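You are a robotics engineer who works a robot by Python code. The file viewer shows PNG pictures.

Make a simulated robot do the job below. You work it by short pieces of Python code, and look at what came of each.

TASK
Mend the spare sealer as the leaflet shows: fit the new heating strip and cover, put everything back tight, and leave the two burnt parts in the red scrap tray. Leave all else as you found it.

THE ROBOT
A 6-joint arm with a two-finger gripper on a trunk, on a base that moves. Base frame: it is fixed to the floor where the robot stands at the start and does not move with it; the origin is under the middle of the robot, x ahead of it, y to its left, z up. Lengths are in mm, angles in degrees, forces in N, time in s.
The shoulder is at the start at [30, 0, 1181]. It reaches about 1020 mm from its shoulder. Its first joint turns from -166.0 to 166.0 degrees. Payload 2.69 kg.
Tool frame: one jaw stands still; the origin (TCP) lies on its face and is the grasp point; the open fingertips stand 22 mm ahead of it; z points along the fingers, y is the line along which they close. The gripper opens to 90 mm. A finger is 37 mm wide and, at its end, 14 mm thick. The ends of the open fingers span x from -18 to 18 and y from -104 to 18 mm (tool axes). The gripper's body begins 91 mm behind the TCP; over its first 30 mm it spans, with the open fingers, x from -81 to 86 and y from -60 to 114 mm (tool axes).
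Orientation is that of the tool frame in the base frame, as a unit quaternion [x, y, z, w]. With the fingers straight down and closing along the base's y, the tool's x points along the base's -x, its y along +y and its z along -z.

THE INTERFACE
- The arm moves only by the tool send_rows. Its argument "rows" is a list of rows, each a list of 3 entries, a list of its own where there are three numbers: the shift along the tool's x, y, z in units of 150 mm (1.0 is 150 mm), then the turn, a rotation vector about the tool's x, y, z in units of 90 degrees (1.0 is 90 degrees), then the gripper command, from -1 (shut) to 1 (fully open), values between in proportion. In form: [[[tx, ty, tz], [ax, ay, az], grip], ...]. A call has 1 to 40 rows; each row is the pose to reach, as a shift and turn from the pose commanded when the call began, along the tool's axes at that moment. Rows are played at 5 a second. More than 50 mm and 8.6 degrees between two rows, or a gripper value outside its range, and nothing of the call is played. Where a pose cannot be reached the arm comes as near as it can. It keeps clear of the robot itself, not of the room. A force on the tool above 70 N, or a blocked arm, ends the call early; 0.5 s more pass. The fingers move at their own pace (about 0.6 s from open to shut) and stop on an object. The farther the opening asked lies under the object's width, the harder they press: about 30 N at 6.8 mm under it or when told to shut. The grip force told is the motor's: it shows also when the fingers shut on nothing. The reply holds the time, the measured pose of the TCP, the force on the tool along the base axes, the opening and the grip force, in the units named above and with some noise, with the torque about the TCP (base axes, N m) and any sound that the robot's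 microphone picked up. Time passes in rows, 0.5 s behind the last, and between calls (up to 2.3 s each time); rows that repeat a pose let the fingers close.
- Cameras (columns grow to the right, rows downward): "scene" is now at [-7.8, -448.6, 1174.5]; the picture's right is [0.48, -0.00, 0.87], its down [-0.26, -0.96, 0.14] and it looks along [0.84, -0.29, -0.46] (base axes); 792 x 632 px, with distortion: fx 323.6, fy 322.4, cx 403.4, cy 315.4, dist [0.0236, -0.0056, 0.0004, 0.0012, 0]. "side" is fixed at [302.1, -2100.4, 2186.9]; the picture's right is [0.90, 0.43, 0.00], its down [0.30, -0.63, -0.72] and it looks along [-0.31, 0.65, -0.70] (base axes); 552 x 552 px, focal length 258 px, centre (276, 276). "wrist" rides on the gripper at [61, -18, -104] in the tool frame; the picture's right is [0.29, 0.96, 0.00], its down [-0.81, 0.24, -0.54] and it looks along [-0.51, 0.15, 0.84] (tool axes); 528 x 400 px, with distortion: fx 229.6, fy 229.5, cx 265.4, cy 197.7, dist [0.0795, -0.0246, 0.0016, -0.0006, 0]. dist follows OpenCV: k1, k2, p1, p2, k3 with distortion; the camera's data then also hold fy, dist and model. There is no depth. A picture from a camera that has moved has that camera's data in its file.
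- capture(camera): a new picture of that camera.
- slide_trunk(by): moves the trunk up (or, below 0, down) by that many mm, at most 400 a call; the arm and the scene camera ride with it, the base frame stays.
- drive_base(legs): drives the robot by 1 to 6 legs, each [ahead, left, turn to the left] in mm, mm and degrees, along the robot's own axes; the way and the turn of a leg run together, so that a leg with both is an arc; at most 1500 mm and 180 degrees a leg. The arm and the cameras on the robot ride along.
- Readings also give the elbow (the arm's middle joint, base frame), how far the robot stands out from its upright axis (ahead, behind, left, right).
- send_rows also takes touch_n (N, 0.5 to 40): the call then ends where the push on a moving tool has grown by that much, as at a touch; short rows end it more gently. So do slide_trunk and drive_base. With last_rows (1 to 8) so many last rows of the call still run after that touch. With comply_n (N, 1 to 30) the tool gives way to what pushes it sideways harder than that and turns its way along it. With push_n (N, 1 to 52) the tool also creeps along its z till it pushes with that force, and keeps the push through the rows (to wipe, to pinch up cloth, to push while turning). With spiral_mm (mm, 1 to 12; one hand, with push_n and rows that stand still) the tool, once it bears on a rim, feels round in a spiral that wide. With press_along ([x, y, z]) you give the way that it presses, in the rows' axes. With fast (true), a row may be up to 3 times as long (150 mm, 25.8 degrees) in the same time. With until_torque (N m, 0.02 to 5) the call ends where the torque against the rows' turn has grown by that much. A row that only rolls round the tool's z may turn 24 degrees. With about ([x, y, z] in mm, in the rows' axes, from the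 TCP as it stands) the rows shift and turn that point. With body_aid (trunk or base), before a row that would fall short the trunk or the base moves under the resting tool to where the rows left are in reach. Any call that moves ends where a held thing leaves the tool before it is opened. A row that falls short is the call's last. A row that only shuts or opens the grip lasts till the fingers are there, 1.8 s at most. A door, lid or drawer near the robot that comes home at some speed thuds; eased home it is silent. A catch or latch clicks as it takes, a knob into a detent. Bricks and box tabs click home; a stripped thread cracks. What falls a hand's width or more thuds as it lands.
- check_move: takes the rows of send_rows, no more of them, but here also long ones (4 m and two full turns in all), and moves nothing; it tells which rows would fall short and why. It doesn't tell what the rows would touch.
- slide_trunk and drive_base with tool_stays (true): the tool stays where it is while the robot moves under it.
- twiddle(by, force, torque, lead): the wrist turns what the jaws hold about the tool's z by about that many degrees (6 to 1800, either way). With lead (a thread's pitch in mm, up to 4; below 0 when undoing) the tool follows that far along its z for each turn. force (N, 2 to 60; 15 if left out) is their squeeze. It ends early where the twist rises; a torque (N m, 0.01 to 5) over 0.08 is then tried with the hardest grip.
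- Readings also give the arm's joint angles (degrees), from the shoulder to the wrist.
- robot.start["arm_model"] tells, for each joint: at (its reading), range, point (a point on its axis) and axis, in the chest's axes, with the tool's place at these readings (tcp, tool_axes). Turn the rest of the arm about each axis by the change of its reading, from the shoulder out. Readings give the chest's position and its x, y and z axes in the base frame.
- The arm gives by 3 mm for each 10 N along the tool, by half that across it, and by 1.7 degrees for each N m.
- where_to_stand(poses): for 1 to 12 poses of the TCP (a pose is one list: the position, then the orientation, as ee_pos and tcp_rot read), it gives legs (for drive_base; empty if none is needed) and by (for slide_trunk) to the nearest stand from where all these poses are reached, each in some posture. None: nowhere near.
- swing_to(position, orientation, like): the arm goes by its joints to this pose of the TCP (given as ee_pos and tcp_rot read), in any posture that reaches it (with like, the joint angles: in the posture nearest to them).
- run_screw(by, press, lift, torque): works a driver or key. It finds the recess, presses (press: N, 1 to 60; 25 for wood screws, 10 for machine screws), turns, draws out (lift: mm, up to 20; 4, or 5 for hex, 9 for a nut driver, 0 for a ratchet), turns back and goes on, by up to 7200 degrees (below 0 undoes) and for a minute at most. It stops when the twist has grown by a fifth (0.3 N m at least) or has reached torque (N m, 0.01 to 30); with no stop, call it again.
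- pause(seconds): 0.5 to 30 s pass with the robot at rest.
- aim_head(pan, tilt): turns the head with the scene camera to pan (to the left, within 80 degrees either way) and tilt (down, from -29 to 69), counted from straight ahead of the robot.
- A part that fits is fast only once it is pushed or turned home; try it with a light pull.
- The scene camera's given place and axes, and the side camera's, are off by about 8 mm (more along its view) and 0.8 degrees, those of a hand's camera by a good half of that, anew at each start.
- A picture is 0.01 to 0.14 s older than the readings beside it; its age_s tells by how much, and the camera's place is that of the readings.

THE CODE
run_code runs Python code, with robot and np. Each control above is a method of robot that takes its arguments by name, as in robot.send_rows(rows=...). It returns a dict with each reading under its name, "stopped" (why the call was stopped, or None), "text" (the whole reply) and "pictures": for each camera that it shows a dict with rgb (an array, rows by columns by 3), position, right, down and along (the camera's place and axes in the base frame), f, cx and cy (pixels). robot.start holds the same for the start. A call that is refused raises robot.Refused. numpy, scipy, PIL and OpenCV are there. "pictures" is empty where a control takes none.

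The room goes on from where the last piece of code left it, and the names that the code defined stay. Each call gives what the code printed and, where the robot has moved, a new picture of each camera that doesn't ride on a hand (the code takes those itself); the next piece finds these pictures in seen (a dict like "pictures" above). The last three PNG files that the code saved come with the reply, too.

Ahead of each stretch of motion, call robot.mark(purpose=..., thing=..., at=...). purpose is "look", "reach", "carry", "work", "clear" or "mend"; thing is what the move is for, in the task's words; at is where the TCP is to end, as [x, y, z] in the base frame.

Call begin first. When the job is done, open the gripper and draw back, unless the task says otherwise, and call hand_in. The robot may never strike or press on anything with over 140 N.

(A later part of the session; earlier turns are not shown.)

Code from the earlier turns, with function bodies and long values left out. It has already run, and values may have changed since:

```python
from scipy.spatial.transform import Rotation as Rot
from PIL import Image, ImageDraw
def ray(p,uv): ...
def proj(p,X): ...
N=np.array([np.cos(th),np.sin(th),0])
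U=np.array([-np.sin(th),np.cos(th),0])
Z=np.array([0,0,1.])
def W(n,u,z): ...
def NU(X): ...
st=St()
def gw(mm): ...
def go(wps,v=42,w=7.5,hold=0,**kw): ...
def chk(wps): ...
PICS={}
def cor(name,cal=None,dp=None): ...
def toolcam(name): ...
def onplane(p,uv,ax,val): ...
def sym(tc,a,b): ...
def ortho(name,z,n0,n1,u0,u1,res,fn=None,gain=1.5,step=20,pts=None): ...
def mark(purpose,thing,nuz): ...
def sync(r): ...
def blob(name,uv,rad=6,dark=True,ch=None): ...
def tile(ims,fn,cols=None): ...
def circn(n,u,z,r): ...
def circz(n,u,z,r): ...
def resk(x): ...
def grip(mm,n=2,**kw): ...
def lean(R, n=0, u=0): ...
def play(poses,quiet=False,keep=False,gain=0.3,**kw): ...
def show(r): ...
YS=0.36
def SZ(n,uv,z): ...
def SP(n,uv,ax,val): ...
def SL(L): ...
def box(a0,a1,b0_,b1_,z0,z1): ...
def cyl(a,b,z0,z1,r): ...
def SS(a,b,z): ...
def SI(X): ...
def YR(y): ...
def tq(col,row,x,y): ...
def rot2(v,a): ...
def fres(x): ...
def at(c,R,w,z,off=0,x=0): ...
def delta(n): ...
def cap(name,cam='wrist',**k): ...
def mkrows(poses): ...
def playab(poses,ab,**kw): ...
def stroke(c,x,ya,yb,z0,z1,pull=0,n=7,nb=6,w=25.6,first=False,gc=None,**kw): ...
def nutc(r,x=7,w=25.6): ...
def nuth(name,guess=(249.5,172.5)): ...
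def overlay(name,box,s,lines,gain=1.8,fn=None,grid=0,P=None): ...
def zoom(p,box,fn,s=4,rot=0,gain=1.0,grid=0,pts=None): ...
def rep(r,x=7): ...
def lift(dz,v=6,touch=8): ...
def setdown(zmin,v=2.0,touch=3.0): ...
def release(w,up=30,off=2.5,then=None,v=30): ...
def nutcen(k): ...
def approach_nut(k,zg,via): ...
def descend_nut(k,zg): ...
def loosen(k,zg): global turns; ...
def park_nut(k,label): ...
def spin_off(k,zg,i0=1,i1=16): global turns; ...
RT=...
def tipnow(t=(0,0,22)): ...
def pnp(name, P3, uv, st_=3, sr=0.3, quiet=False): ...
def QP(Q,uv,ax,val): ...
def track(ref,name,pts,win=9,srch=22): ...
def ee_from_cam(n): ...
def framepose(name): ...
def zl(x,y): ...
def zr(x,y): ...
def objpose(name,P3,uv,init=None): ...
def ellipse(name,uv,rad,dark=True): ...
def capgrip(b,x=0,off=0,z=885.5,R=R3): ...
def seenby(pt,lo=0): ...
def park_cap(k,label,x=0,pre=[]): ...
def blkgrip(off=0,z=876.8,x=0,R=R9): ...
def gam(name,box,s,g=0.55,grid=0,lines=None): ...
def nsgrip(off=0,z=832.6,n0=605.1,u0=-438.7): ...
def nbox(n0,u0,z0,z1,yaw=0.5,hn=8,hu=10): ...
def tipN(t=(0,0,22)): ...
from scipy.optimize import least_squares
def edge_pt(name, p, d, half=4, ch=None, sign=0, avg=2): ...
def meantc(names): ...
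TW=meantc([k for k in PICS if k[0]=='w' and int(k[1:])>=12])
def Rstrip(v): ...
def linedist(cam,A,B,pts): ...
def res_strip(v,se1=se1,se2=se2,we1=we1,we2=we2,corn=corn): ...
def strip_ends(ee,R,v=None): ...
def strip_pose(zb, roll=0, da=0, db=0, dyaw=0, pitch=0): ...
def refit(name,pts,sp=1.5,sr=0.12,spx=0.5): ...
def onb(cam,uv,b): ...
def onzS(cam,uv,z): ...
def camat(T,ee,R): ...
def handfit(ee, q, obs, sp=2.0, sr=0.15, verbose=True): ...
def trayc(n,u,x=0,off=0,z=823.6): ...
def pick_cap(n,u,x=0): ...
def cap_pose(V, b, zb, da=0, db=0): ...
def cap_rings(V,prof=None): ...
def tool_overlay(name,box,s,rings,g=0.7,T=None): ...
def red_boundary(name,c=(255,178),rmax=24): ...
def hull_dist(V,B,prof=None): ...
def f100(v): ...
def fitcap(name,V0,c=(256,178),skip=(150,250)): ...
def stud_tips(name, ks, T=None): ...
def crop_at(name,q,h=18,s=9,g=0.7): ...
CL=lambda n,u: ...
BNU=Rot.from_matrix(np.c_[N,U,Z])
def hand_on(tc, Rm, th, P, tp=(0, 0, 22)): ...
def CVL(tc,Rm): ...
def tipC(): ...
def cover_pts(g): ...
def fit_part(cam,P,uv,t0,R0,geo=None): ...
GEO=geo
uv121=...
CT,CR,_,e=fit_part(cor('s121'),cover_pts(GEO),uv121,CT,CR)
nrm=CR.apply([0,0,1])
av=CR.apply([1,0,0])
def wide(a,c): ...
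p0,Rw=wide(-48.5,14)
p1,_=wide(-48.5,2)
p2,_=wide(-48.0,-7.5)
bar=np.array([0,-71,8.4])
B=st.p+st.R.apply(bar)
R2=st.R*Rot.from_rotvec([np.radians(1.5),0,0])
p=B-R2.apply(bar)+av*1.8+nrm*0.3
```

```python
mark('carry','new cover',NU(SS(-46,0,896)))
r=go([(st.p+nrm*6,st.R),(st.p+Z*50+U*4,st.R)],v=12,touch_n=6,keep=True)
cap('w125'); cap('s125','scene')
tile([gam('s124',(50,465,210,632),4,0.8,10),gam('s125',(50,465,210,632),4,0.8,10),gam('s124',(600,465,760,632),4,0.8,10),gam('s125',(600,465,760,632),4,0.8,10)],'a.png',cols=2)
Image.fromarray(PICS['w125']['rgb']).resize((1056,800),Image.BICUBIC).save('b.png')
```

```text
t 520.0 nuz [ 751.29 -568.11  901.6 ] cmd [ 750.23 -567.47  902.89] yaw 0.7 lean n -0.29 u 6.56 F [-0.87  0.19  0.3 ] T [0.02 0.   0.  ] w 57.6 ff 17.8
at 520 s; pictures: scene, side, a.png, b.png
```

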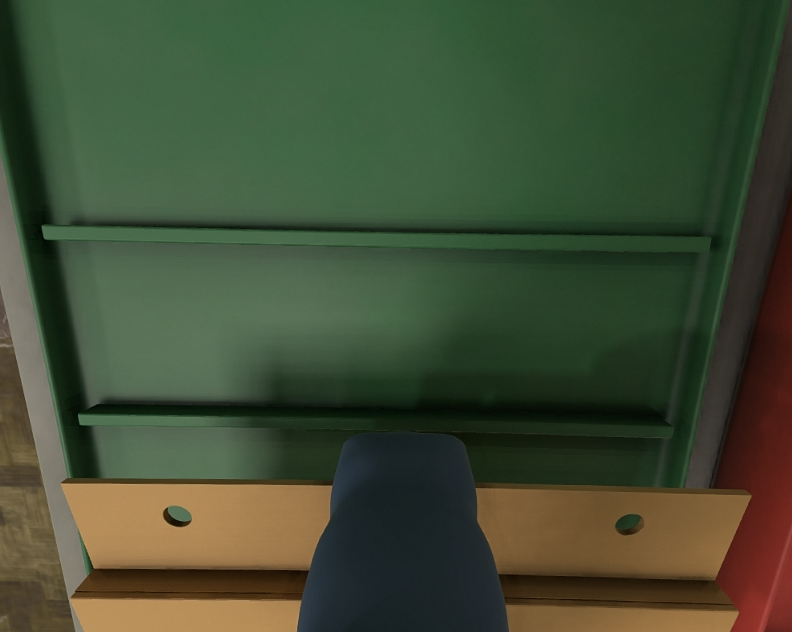

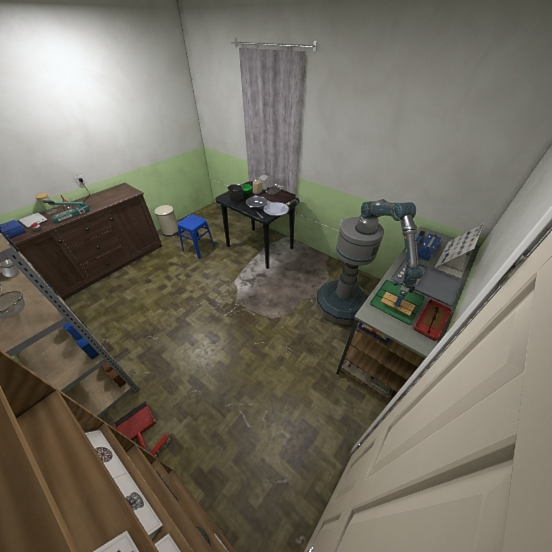

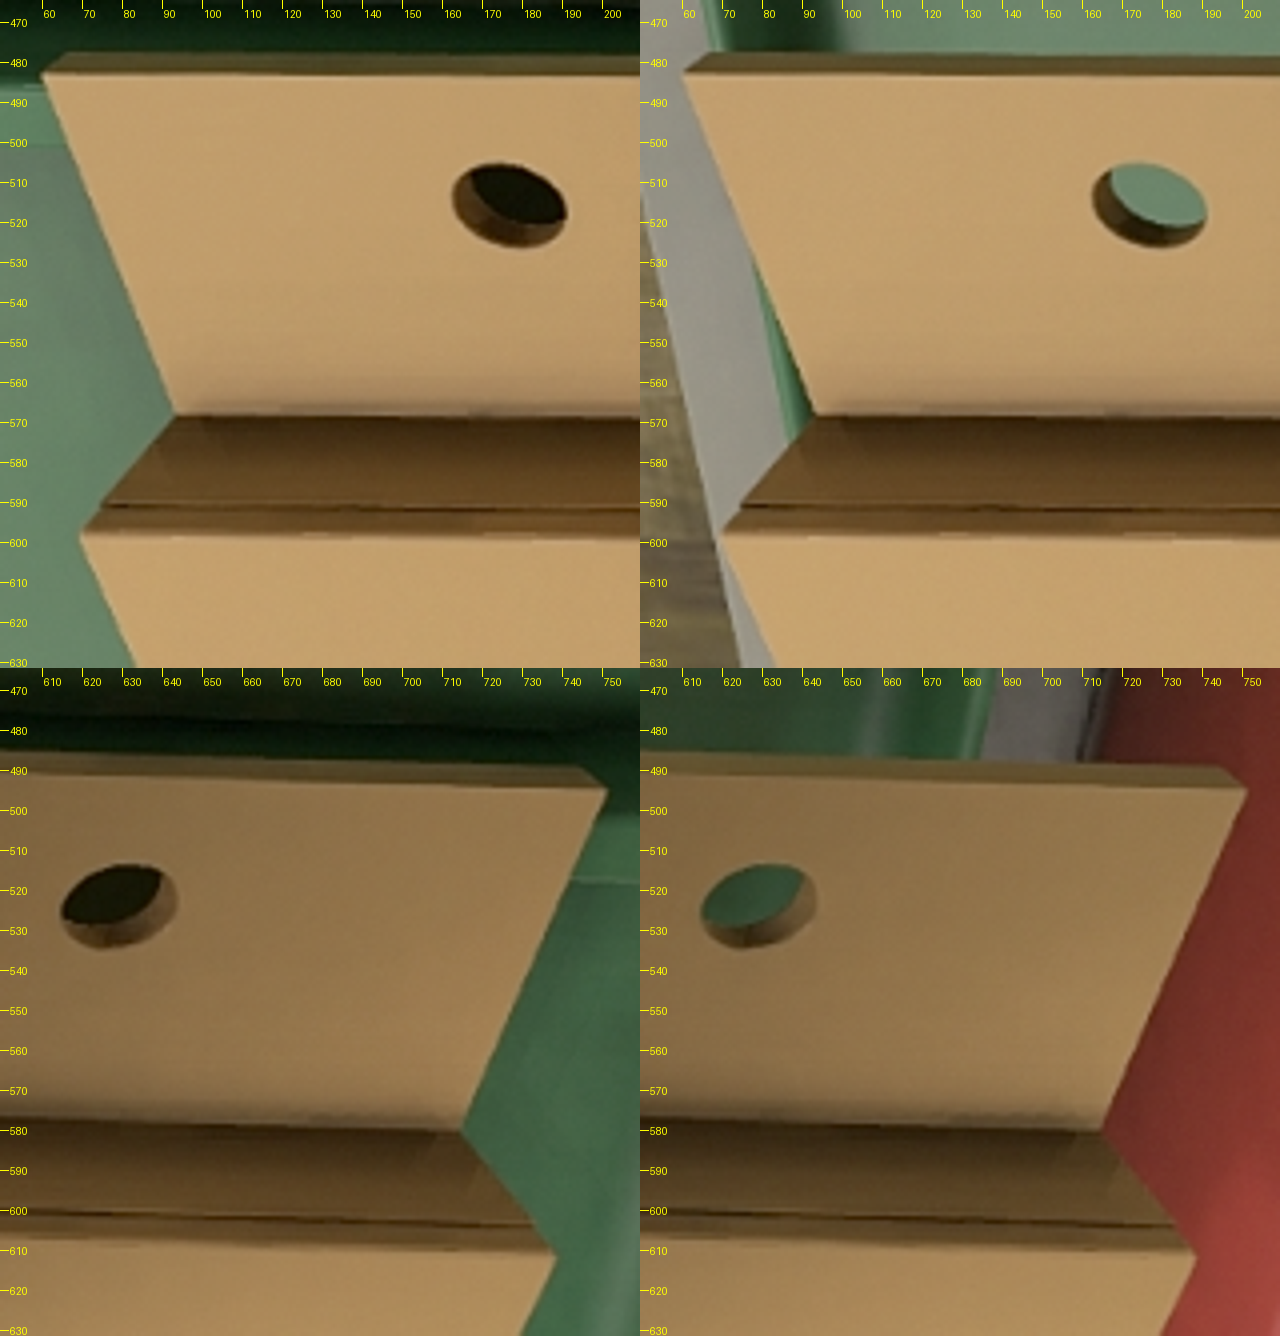

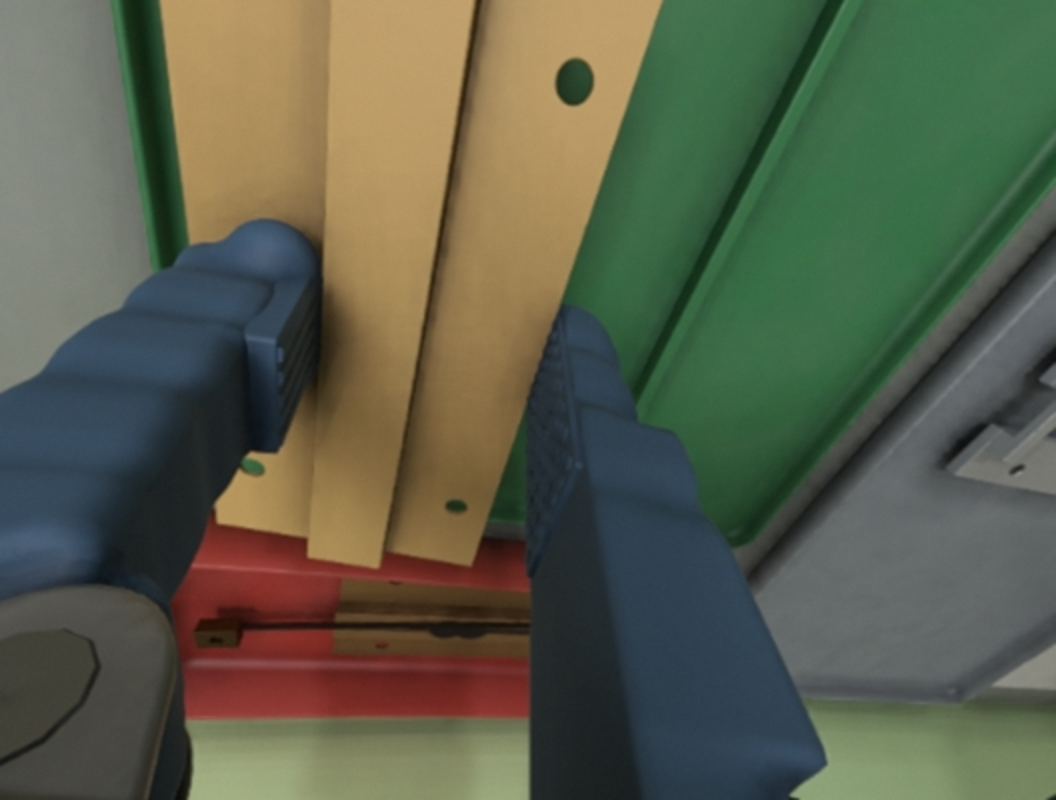

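```python
TS2=meantc(['s%d'%i for i in range(118,126)])
hw,h,Lc,Wd=GEO
so=[((-34,-65,0),(176.8,515.8)),((-34,65,0),(629,524)),((-Wd,-Lc,0),(59.7,482.7)),((-Wd,Lc,0),(751.6,495)),((-hw,-Lc,0),(93.2,568)),((-hw,Lc,0),(714.7,580.2)),((-hw,-Lc,h),(69.2,598)),((-hw,Lc,h),(738.8,611.6))]
wo=[((-34,-65,0),blob('w125',(287,41),13,ch=0)),((-34,65,0),blob('w125',(227.7,253),6,ch=0)),((-Wd,Lc,0),(236,282.6)),((-hw,Lc,h),(189.7,284)),((hw,Lc,h),(153.5,278)),((Wd,Lc,0),(107.8,261))]
def inhand(obs,t0,R0):
    fn=lambda v:np.concatenate([(proj(T,t0+v[:3]+(Rot.from_rotvec(v[3:]/100)*R0).apply([o[0] for o in ob]))-np.array([o[1] for o in ob])).ravel()/s for T,ob,s in obs])
    f=least_squares(fn,np.zeros(6)); R=Rot.from_rotvec(f.x[3:]/100)*R0
    print('in hand',(t0+f.x[:3]).round(2),np.degrees((R*R0.inv()).as_rotvec()).round(2),'res',f.fun.round(1)); return t0+f.x[:3],R
Rnom=RT(0,90).inv()*BNU
tH,RH=inhand([(TS2,so,.5),(TW,wo,.8)],np.array([0,-46,17.5]),Rnom)
RS=Rot.from_rotvec(Z*np.radians(YS))*BNU
def part_pose(tH,RH,a,b,z,Rw=None):
    R=(Rw or RS)*RH.inv(); return SS(a,b,z)-R.apply(tH),R
def via(tH,RH,nuz,yaw,roll=0):
    R=Rot.from_rotvec(Z*np.radians(yaw))*BNU*Rot.from_euler('y',roll,degrees=True)*RH.inv(); return W(*nuz)-R.apply(tH),R
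ph,Rh_=part_pose(tH,RH,-0.8,0,908)
wps=[via(tH,RH,(748,-540,915),-78,5),via(tH,RH,(732,-150,952),-18,1),via(tH,RH,(723,165,953),0.36),(ph+Z*18,Rh_),(ph,Rh_)]
chk(wps)
r=go(wps,v=42)
cap('w126'); cap('s126','scene')
Image.fromarray(np.clip(PICS['s126']['rgb']*1.3,0,255).astype(np.uint8)).crop((0,332,792,632)).resize((1584,600),Image.BICUBIC).save('a.png')
```

```text
[  1.69  72.52 -54.88] [1.23 0.53 0.45] [0.05 0.04 0.06]
in hand [  1.89 -46.36  17.37] [-0.52 -0.13 -0.34] res [ 0.3 -0.3  1.5 -0.3 -0.5 -0.4  0.7 -1.1  0.8  0.7  0.   0.5 -1.5 -1.4  2.3 -1.5 -2.3 -4.7 -1.4 -1.8 -2.5 -2.2 -2.6 -2.5 -1.8 -2.2 -1.  -2.1]
every row is in reach
t 525.5 nuz [678.29 217.62 922.4 ] cmd [676.82 215.36 924.18] yaw 90.6 lean n 0.52 u -0.26 F [-0.55 -0.66 -0.3 ] T [0.03 0.02 0.01] w 57.6 ff 18.3
at 525 s; pictures: scene, side, a.png
```

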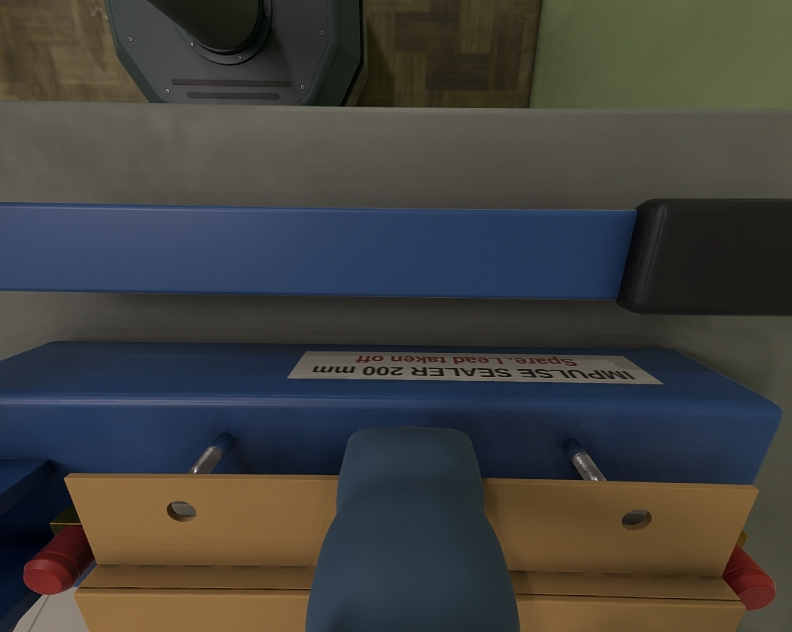

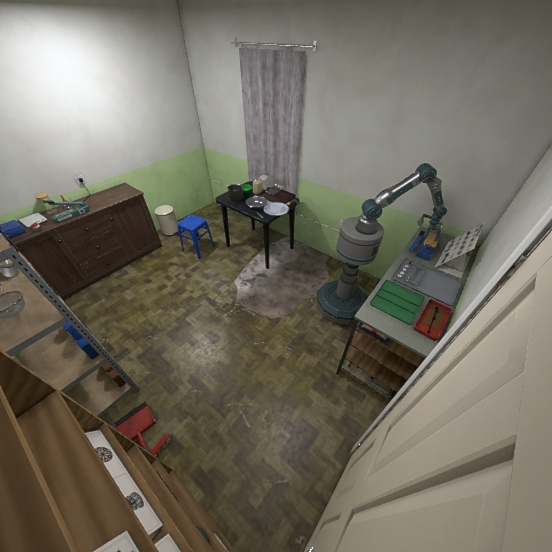

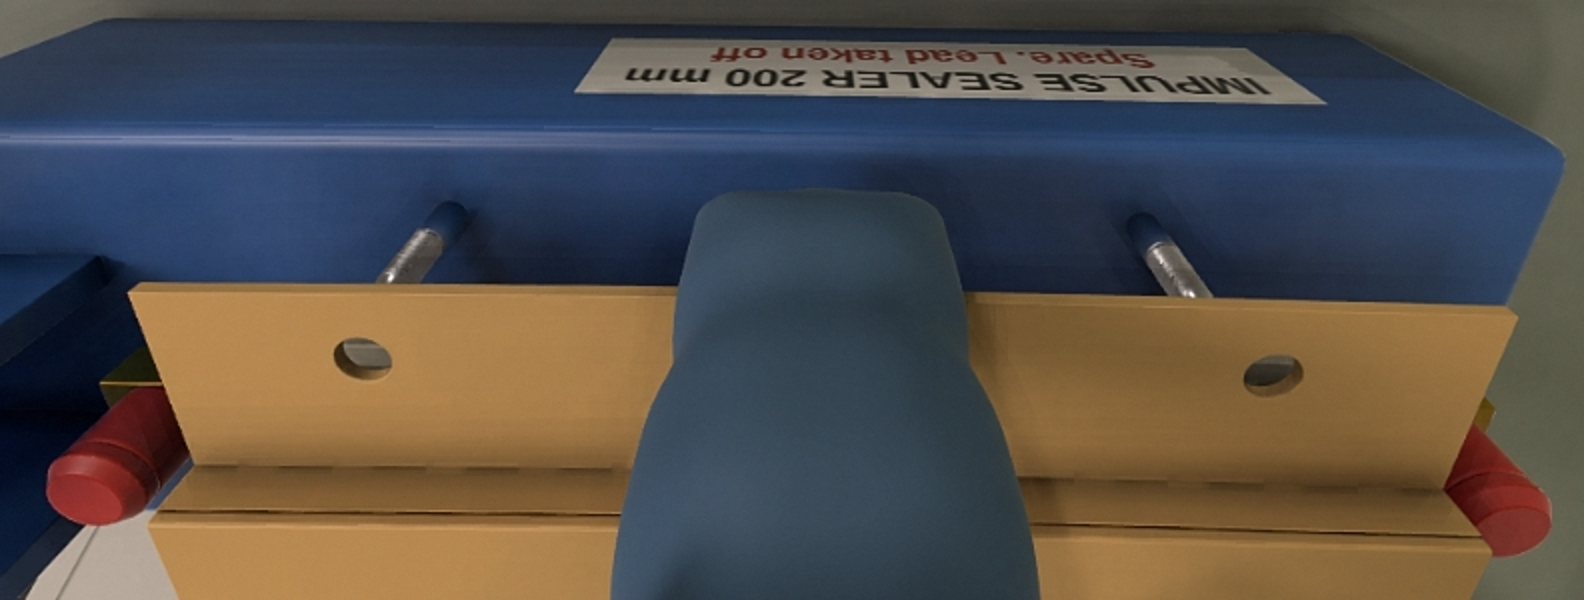

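```python
tile([gam('s126',(160,425,245,530),7,0.6,10),gam('s126',(555,430,660,535),7,0.6,10),gam('s126',(15,465,110,605),5,0.7,10),gam('s126',(700,475,790,615),5,0.7,10)],'a.png',cols=2)
tile([gam('s126',(275,340,335,390),8,0.7,10),gam('s126',(610,345,670,395),8,0.7,10)],'b.png')
```

```text
at 525 s; pictures: a.png, b.png
```

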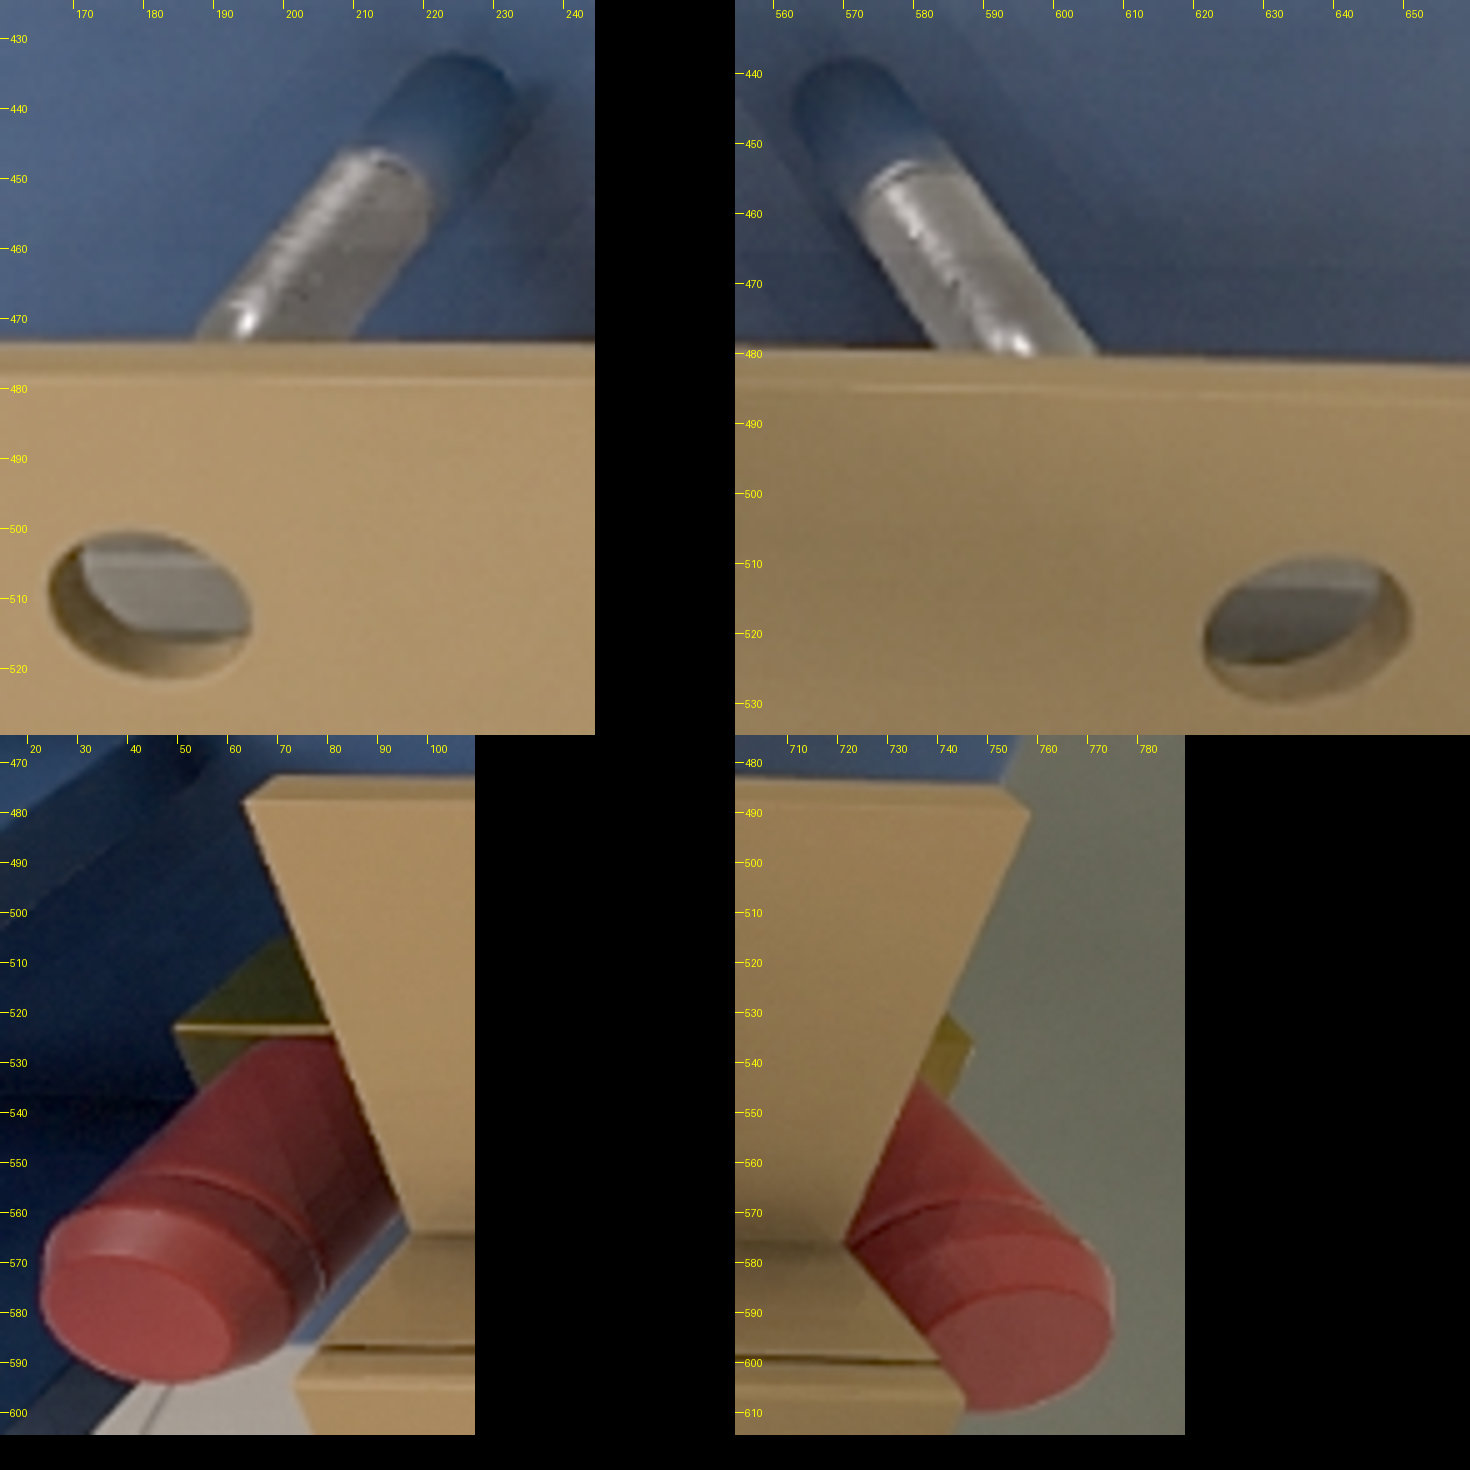

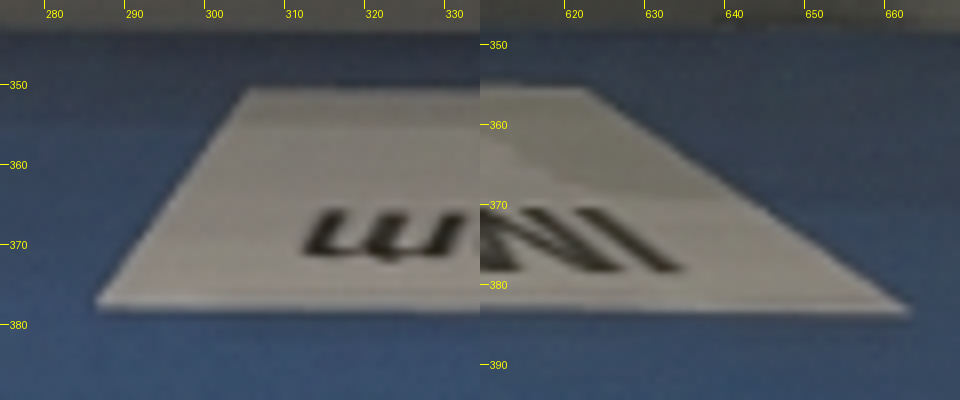

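```python
def camfit(name,pts,lines=[],sp=2.0,sr=1.0):
    p0=cor(name)
    def mk(v):
        q=dict(p0); q['position']=np.array(p0['position'])+v[:3]; dR=Rot.from_rotvec(np.radians(v[3:6]))
        for k in('right','down','along'): q[k]=dR.apply(p0[k])
        return q
    def fn(v):
        c=mk(v); e=[]
        for X,uv in pts:
            X=np.array(X,float)
            if X[1]**2>110**2 and X[0]==0: X[2]+=v[6]
            e+=list((proj(c,[SS(*X)])[0]-uv)/.5)
        for A,B,uv in lines: e+=[x/.5 for x in linedist(c,SS(*A),SS(*B),uv)]
        return np.r_[e,v[:3]/sp,v[3:6]/sr,v[6]/1.0]
    f=least_squares(fn,np.zeros(7),diff_step=None,x_scale=1.0,jac=lambda v:np.stack([(fn(v+e*.02)-fn(v-e*.02))/.04 for e in np.eye(7)],1))
    print(name,'shift',NU(f.x[:3]).round(2),'rot',NU(f.x[3:6]).round(2),'capdz',f.x[6].round(2),'res',(f.fun[:-7]*.5).round(1)); return mk(f.x)
def rel(t,R):
    e=(RS.inv()*R).as_euler('xyz',degrees=True); return SI(t).round(2),e.round(2),[SI(t+R.apply((a,b,0)))[:2].round(1).tolist() for a in(-34,34) for b in(-65,65)]
c126=camfit('s126',[((-34,-65,875),(224.7,439.3)),((-34,65,875),(570.9,444.8)),((0,-115,902.5),(41.7,581.3)),((0,115,902.5),(756,597.3))],[((-34,-65,875),(-34,-65,900),[(198.3,473)]),((-34,65,875),(-34,65,900),[(595.3,480)])])
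PC8=np.array([o[0] for o in so]); uv126=np.array([(180.8,511),(636.2,519.4),(63,477.6),(758.8,490.3),(96.5,564),(721.3,576),(73.3,594),(745.7,608)])
t,Rm,_,e=fit_part(c126,PC8,uv126,SS(0,0,906),RS); print(rel(t,Rm),e.round(1))
print('by readings',rel(np.array(PICS['s126']['ee'])+Rot.from_quat(PICS['s126']['q']).apply(tH),Rot.from_quat(PICS['s126']['q'])*RH))
LAB=[((lambda A,B:A+(B-A)*(-50.2-A[0])/(B[0]-A[0]))(SI(ray(c126,uv)[0]),SI(ray(c126,uv)[0]+100*ray(c126,uv)[1]))) for uv in[(286,378.2),(663.5,384),(305.7,350.4),(622.5,355.3)]]; print(np.round(LAB,1))
```

```text
s126 shift [ 1.87 -0.07  0.29] rot [ 0.    0.44 -0.23] capdz 0.08 res [ 0.1 -0.1  0.1  0.1  0.3  0.4 -0.2  0.1 -0.6  0.3]
(array([  0.39,   3.81, 904.85]), array([-0.19,  0.48, -0.13]), [[-33.8, -61.1], [-33.5, 68.9], [34.2, -61.3], [34.5, 68.7]]) [ 0.3  0.3 -0.3  0.4  0.1  0.3  0.3 -0.1  0.7  0.3 -0.7  0.7 -1.1 -0.9  0.7 -1. ]
by readings (array([  1.33,   3.36, 905.46]), array([-0.13, -0.  ,  0.22]), [[-32.4, -61.8], [-32.9, 68.2], [35.6, -61.5], [35.1, 68.5]])
[[-50.2 -46.7 857.1]
 [-50.2 108.  856.9]
 [-50.2 -47.  828.9]
 [-50.2 108.8 829.3]]
at 525 s; pictures: none, as the robot has not moved
```

```python
p=st.p-N*0.2-U*2.8
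r=go([(p-Z*2.5,st.R),(p-Z*7.5,st.R)],v=3,touch_n=2.5,keep=True)
cap('w127'); cap('s127','scene')
tile([gam('s127',(155,425,240,530),7,0.6,10),gam('s127',(565,430,670,535),7,0.6,10),gam('s127',(0,500,110,632),5,0.7,10),gam('s127',(700,500,792,632),5,0.7,10)],'a.png',cols=2)
```

```text
t 526.6 nuz [677.75 211.7  915.7 ] cmd [676.62 212.56 916.68] yaw 90.6 lean n 0.52 u -0.26 F [ 0.39  0.1  -0.6 ] T [0.02 0.   0.01] w 57.6 ff 17.7
at 527 s; pictures: scene, side, a.png
```

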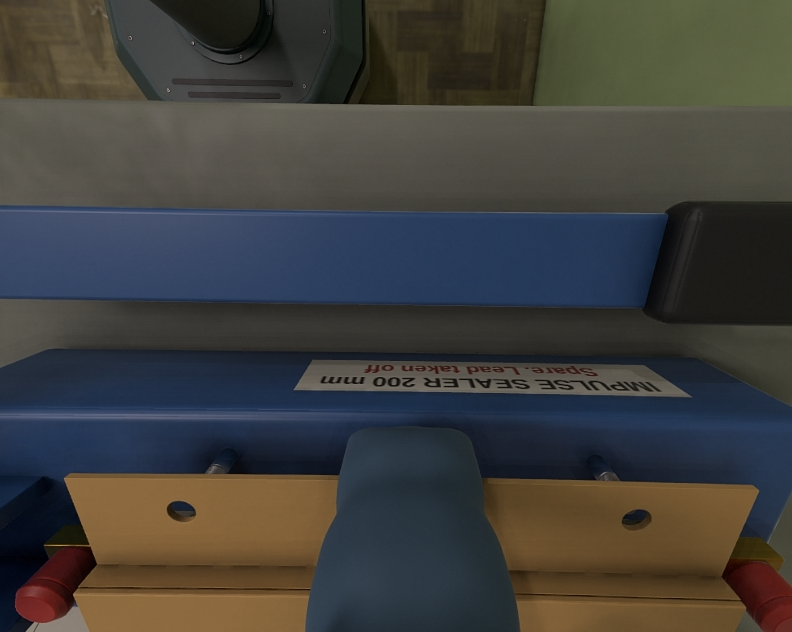

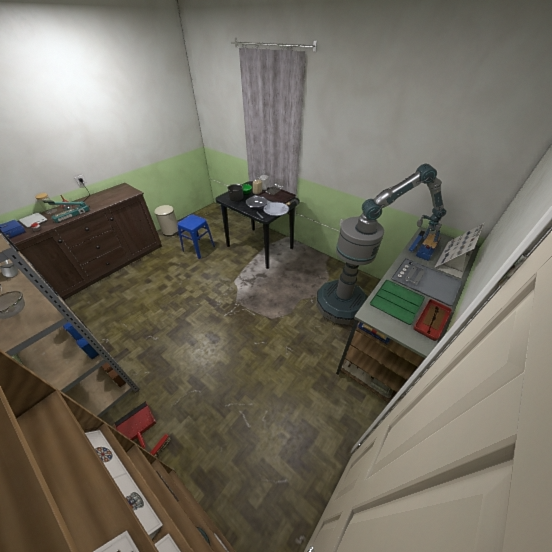

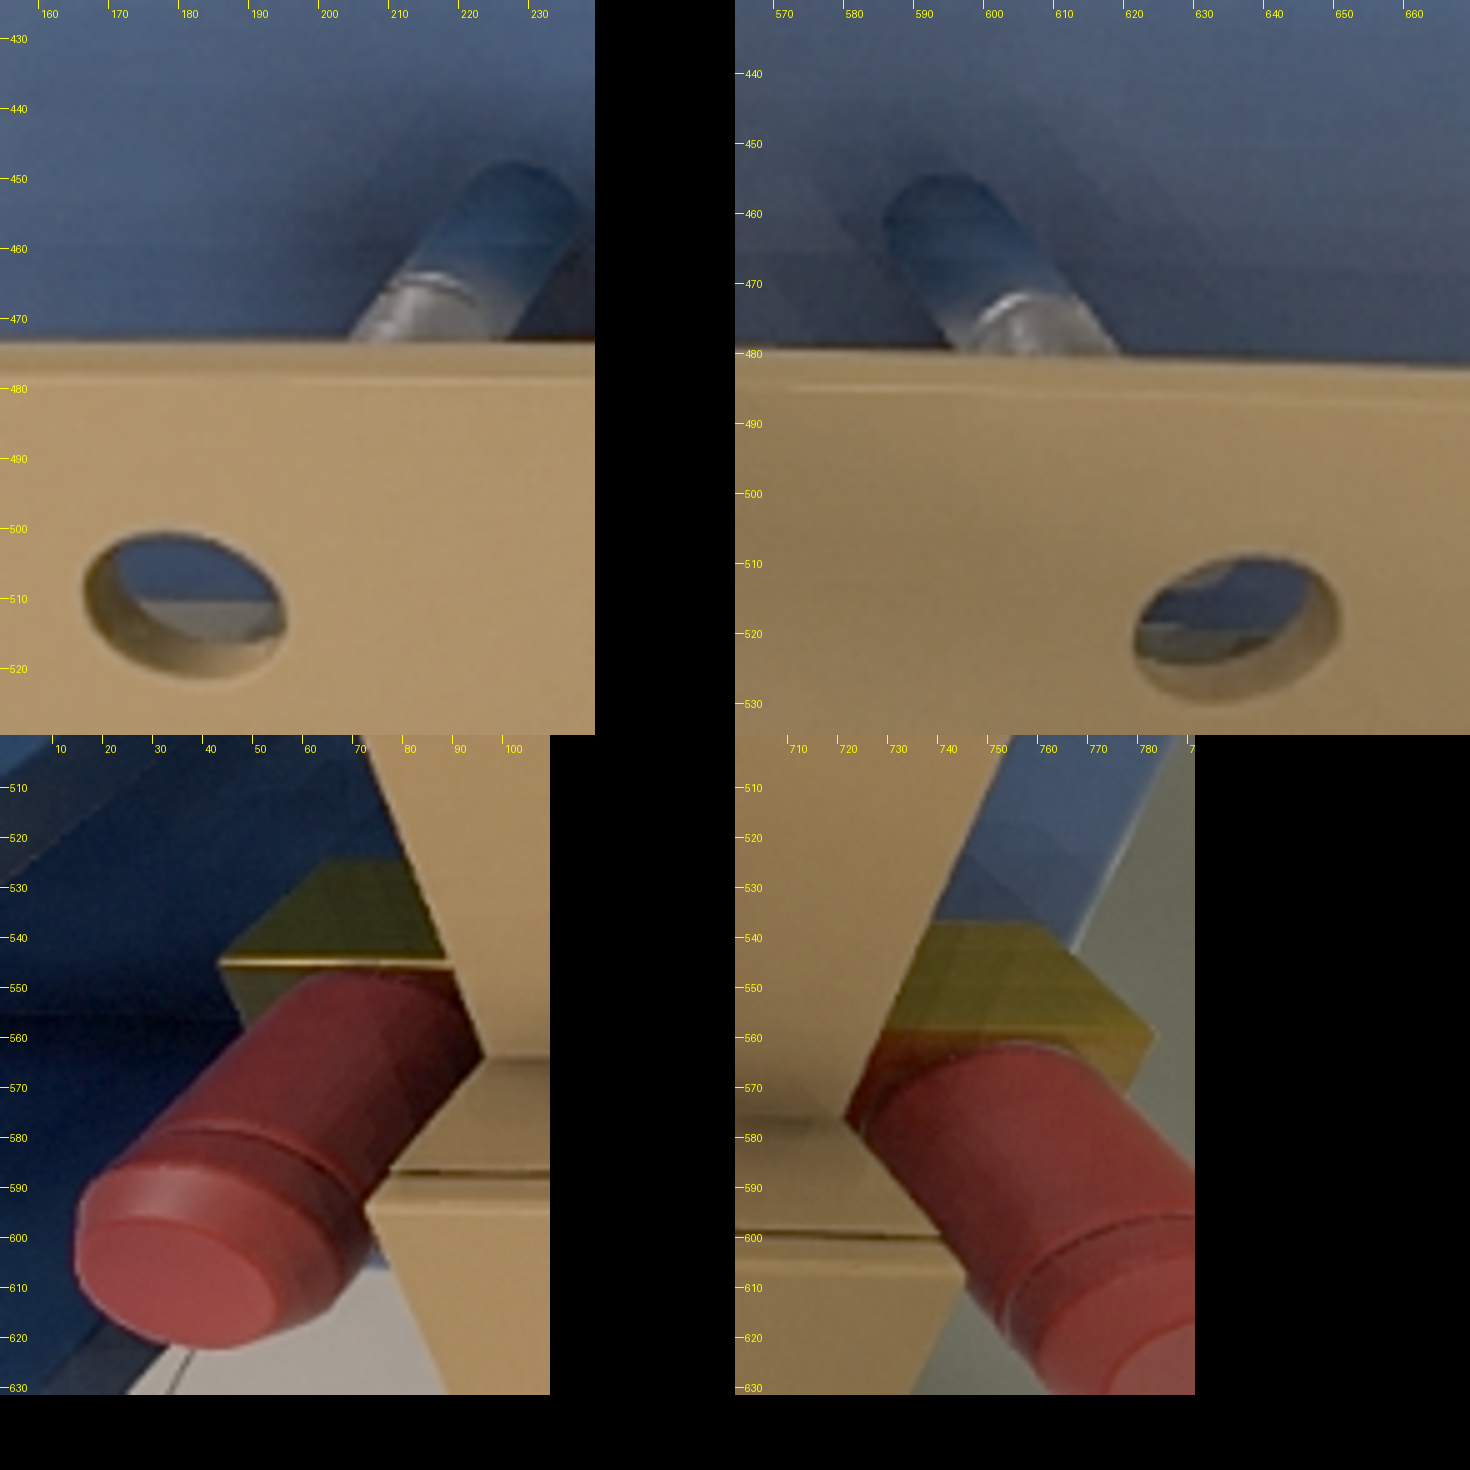

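```python
c127=camfit('s127',[((-34,-65,875),(228.3,455)),((-34,65,875),(594.2,461.9)),((0,-115,902.5),(35,609))],[((-34,-65,875),(-34,-65,900),[(215.5,473)]),((-34,65,875),(-34,65,900),[(607.9,480)])])
t,Rm,_,e=fit_part(c127,PC8,uv126,SS(0,0,898),RS); o=rel(t,Rm); print(o)
p=st.p-N*o[0][0]*0.8-U*o[0][1]*0.9
r=play([(st.p+(p-st.p)*f-Z*f*0.9,st.R,st.g) for f in(.35,.7,1)]+[(p-Z*z,st.R,st.g) for z in(2,3.5,5,7,9)],touch_n=2.5,keep=True)
cap('w128'); cap('s128','scene')
tile([gam('s128',(150,450,235,535),8,0.6,10),gam('s128',(580,455,665,540),8,0.6,10)],'a.png',cols=2)
```

```text
s127 shift [ 0.72 -0.51 -0.27] rot [ 0.15 -0.07 -0.06] capdz 0.11 res [ 0.1  0.1  0.1 -0.1  0.   0.  -0.1 -0.1]
(array([ -0.94,  -1.17, 898.12]), array([-0.05, -0.02,  0.04]), [[-34.9, -66.2], [-35.0, 63.8], [33.1, -66.1], [33.0, 63.9]])
t 528.6 nuz [676.68 211.84 906.6 ] cmd [677.37 213.61 907.68] yaw 90.6 lean n 0.52 u -0.26 F [0.17 0.15 0.2 ] T [-0.02 -0.01  0.  ] w 57.6 ff 18.0
at 529 s; pictures: scene, side, a.png
```

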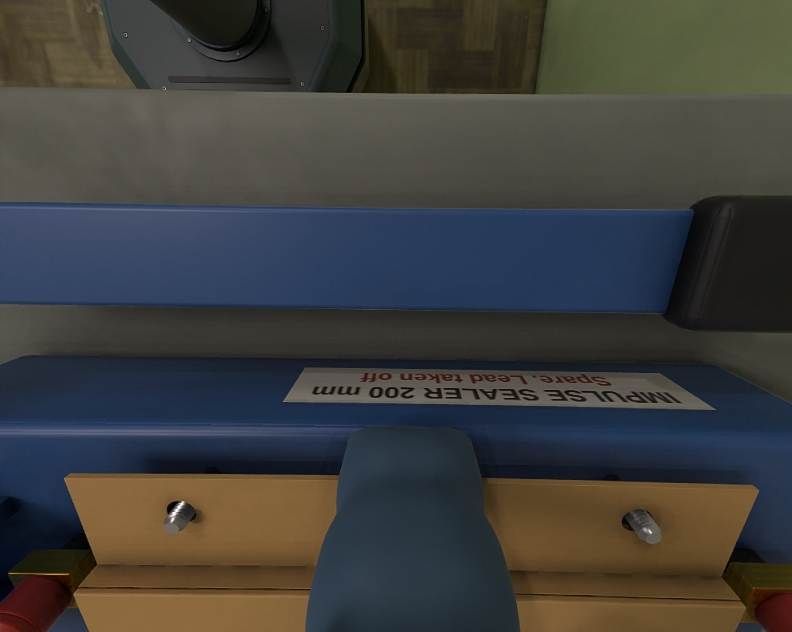

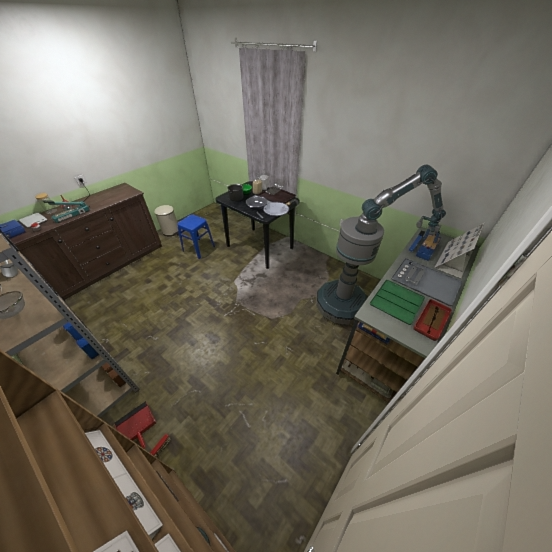

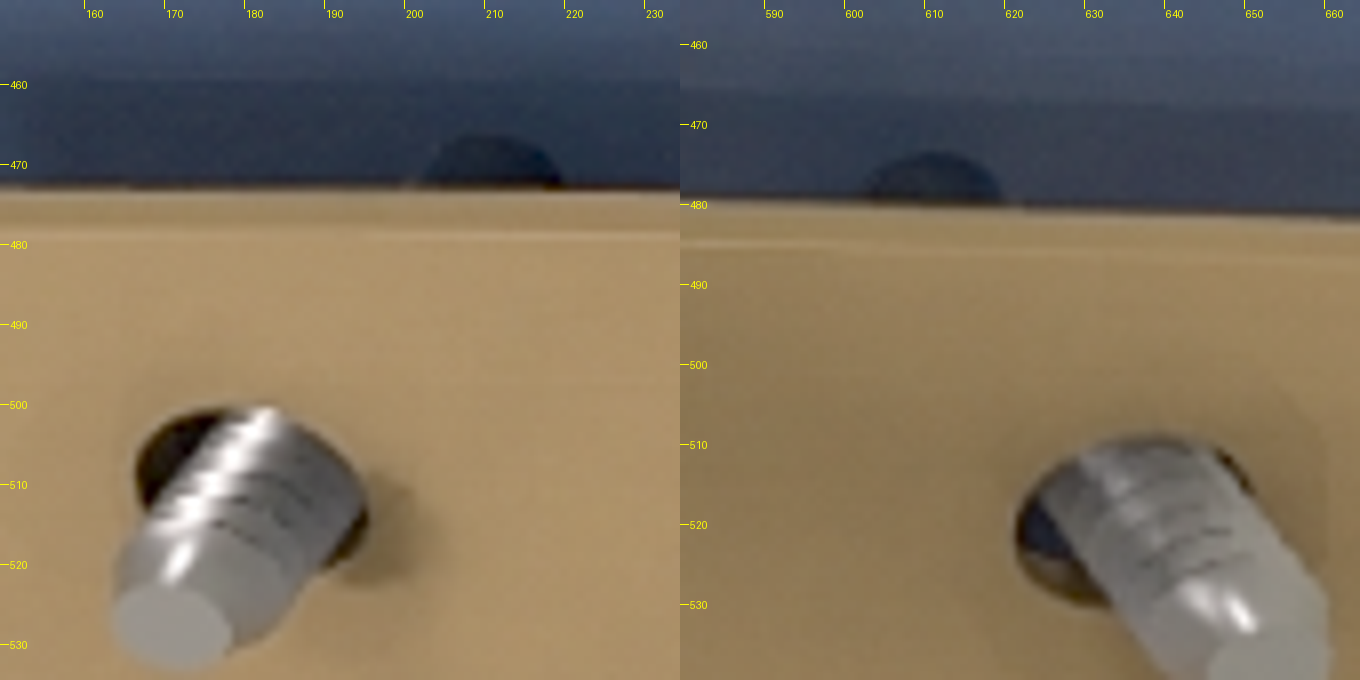

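```python
r=go([(st.p-Z*13+U*0.3,st.R)],v=2.6,touch_n=2.5,keep=True); print(tipnow())
cap('w129'); cap('s129','scene')
Image.fromarray(PICS['w129']['rgb']).resize((1056,800),Image.BICUBIC).save('a.png')
```

```text
t 530.4 nuz [676.12 212.   897.9 ] cmd [677.37 213.83 897.94] yaw 90.6 lean n 0.52 u -0.26 F [-0.94 -1.17  0.8 ] T [0.06 0.01 0.01] w 57.6 ff 18.6
   >> stopped in row 6: the force on the tool changed by as much as was asked; the commanded pose now lies on the row's line, as far along as the tool got
[-47.21  -0.56 875.9 ]
at 530 s; pictures: scene, side, a.png
```

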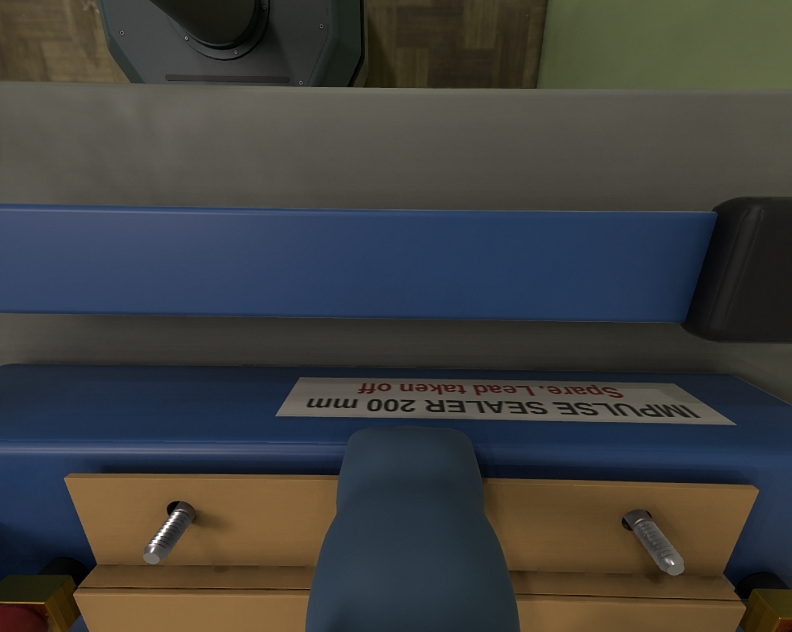

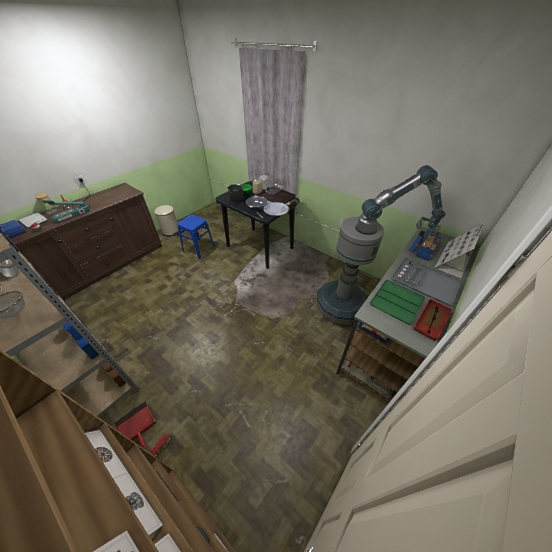

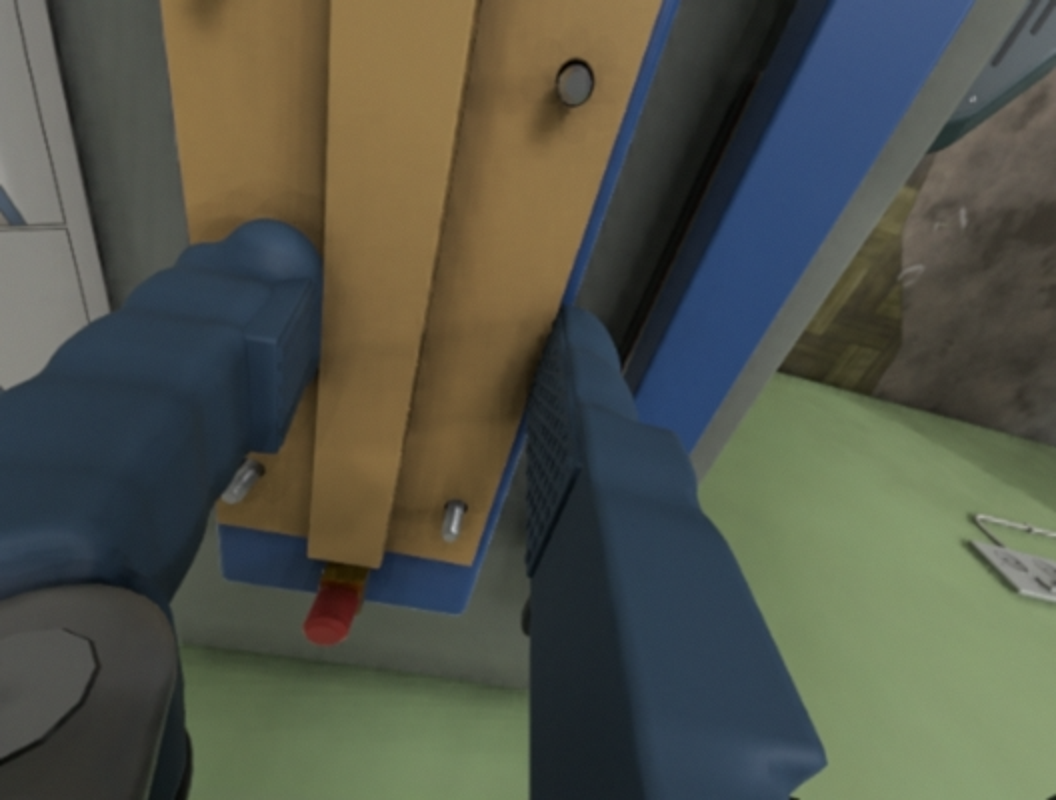

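```python
mark('clear','new cover',NU(st.p+Z*45))
r=release(64,up=45,off=2.0)
cap('w130'); cap('s130','scene')
R12=RT(12.6,90.3)
mark('reach','clamp frame',(706.4,-212.7,855))
r=go([(W(682,160,968),RT(3,90.3),gw(70)),(W(700,-20,968),RT(8,90.3),gw(85)),(W(706,-195,915),R12,1.0),(W(706,-212.3,884),R12,1.0)])
cap('w131'); cap('s131','scene')
Image.fromarray(np.clip(PICS['s130']['rgb']*1.3,0,255).astype(np.uint8)).crop((0,332,792,632)).resize((1584,600),Image.BICUBIC).save('a.png')
tile([gam('s131',(60,420,260,632),4,0.8,10),gam('s131',(560,420,760,632),4,0.8,10)],'b.png')
```

```text
t 531.9 nuz [674.84 211.37 941.8 ] cmd [675.21 213.08 942.59] yaw 90.6 lean n 0.52 u -0.26 F [-0.07  0.29 -0.2 ] T [-0.02  0.04 -0.01] w 63.6 ff 0.1
t 535.3 nuz [ 705.57 -212.72  886.  ] cmd [ 705.87 -212.42  884.6 ] yaw 90.9 lean n -12.54 u 0.04 F [ 0.   -0.41 -0.8 ] T [-0.01 -0.02  0.  ] w 89.4 ff 0.1
at 535 s; pictures: scene, side, a.png, b.png
```

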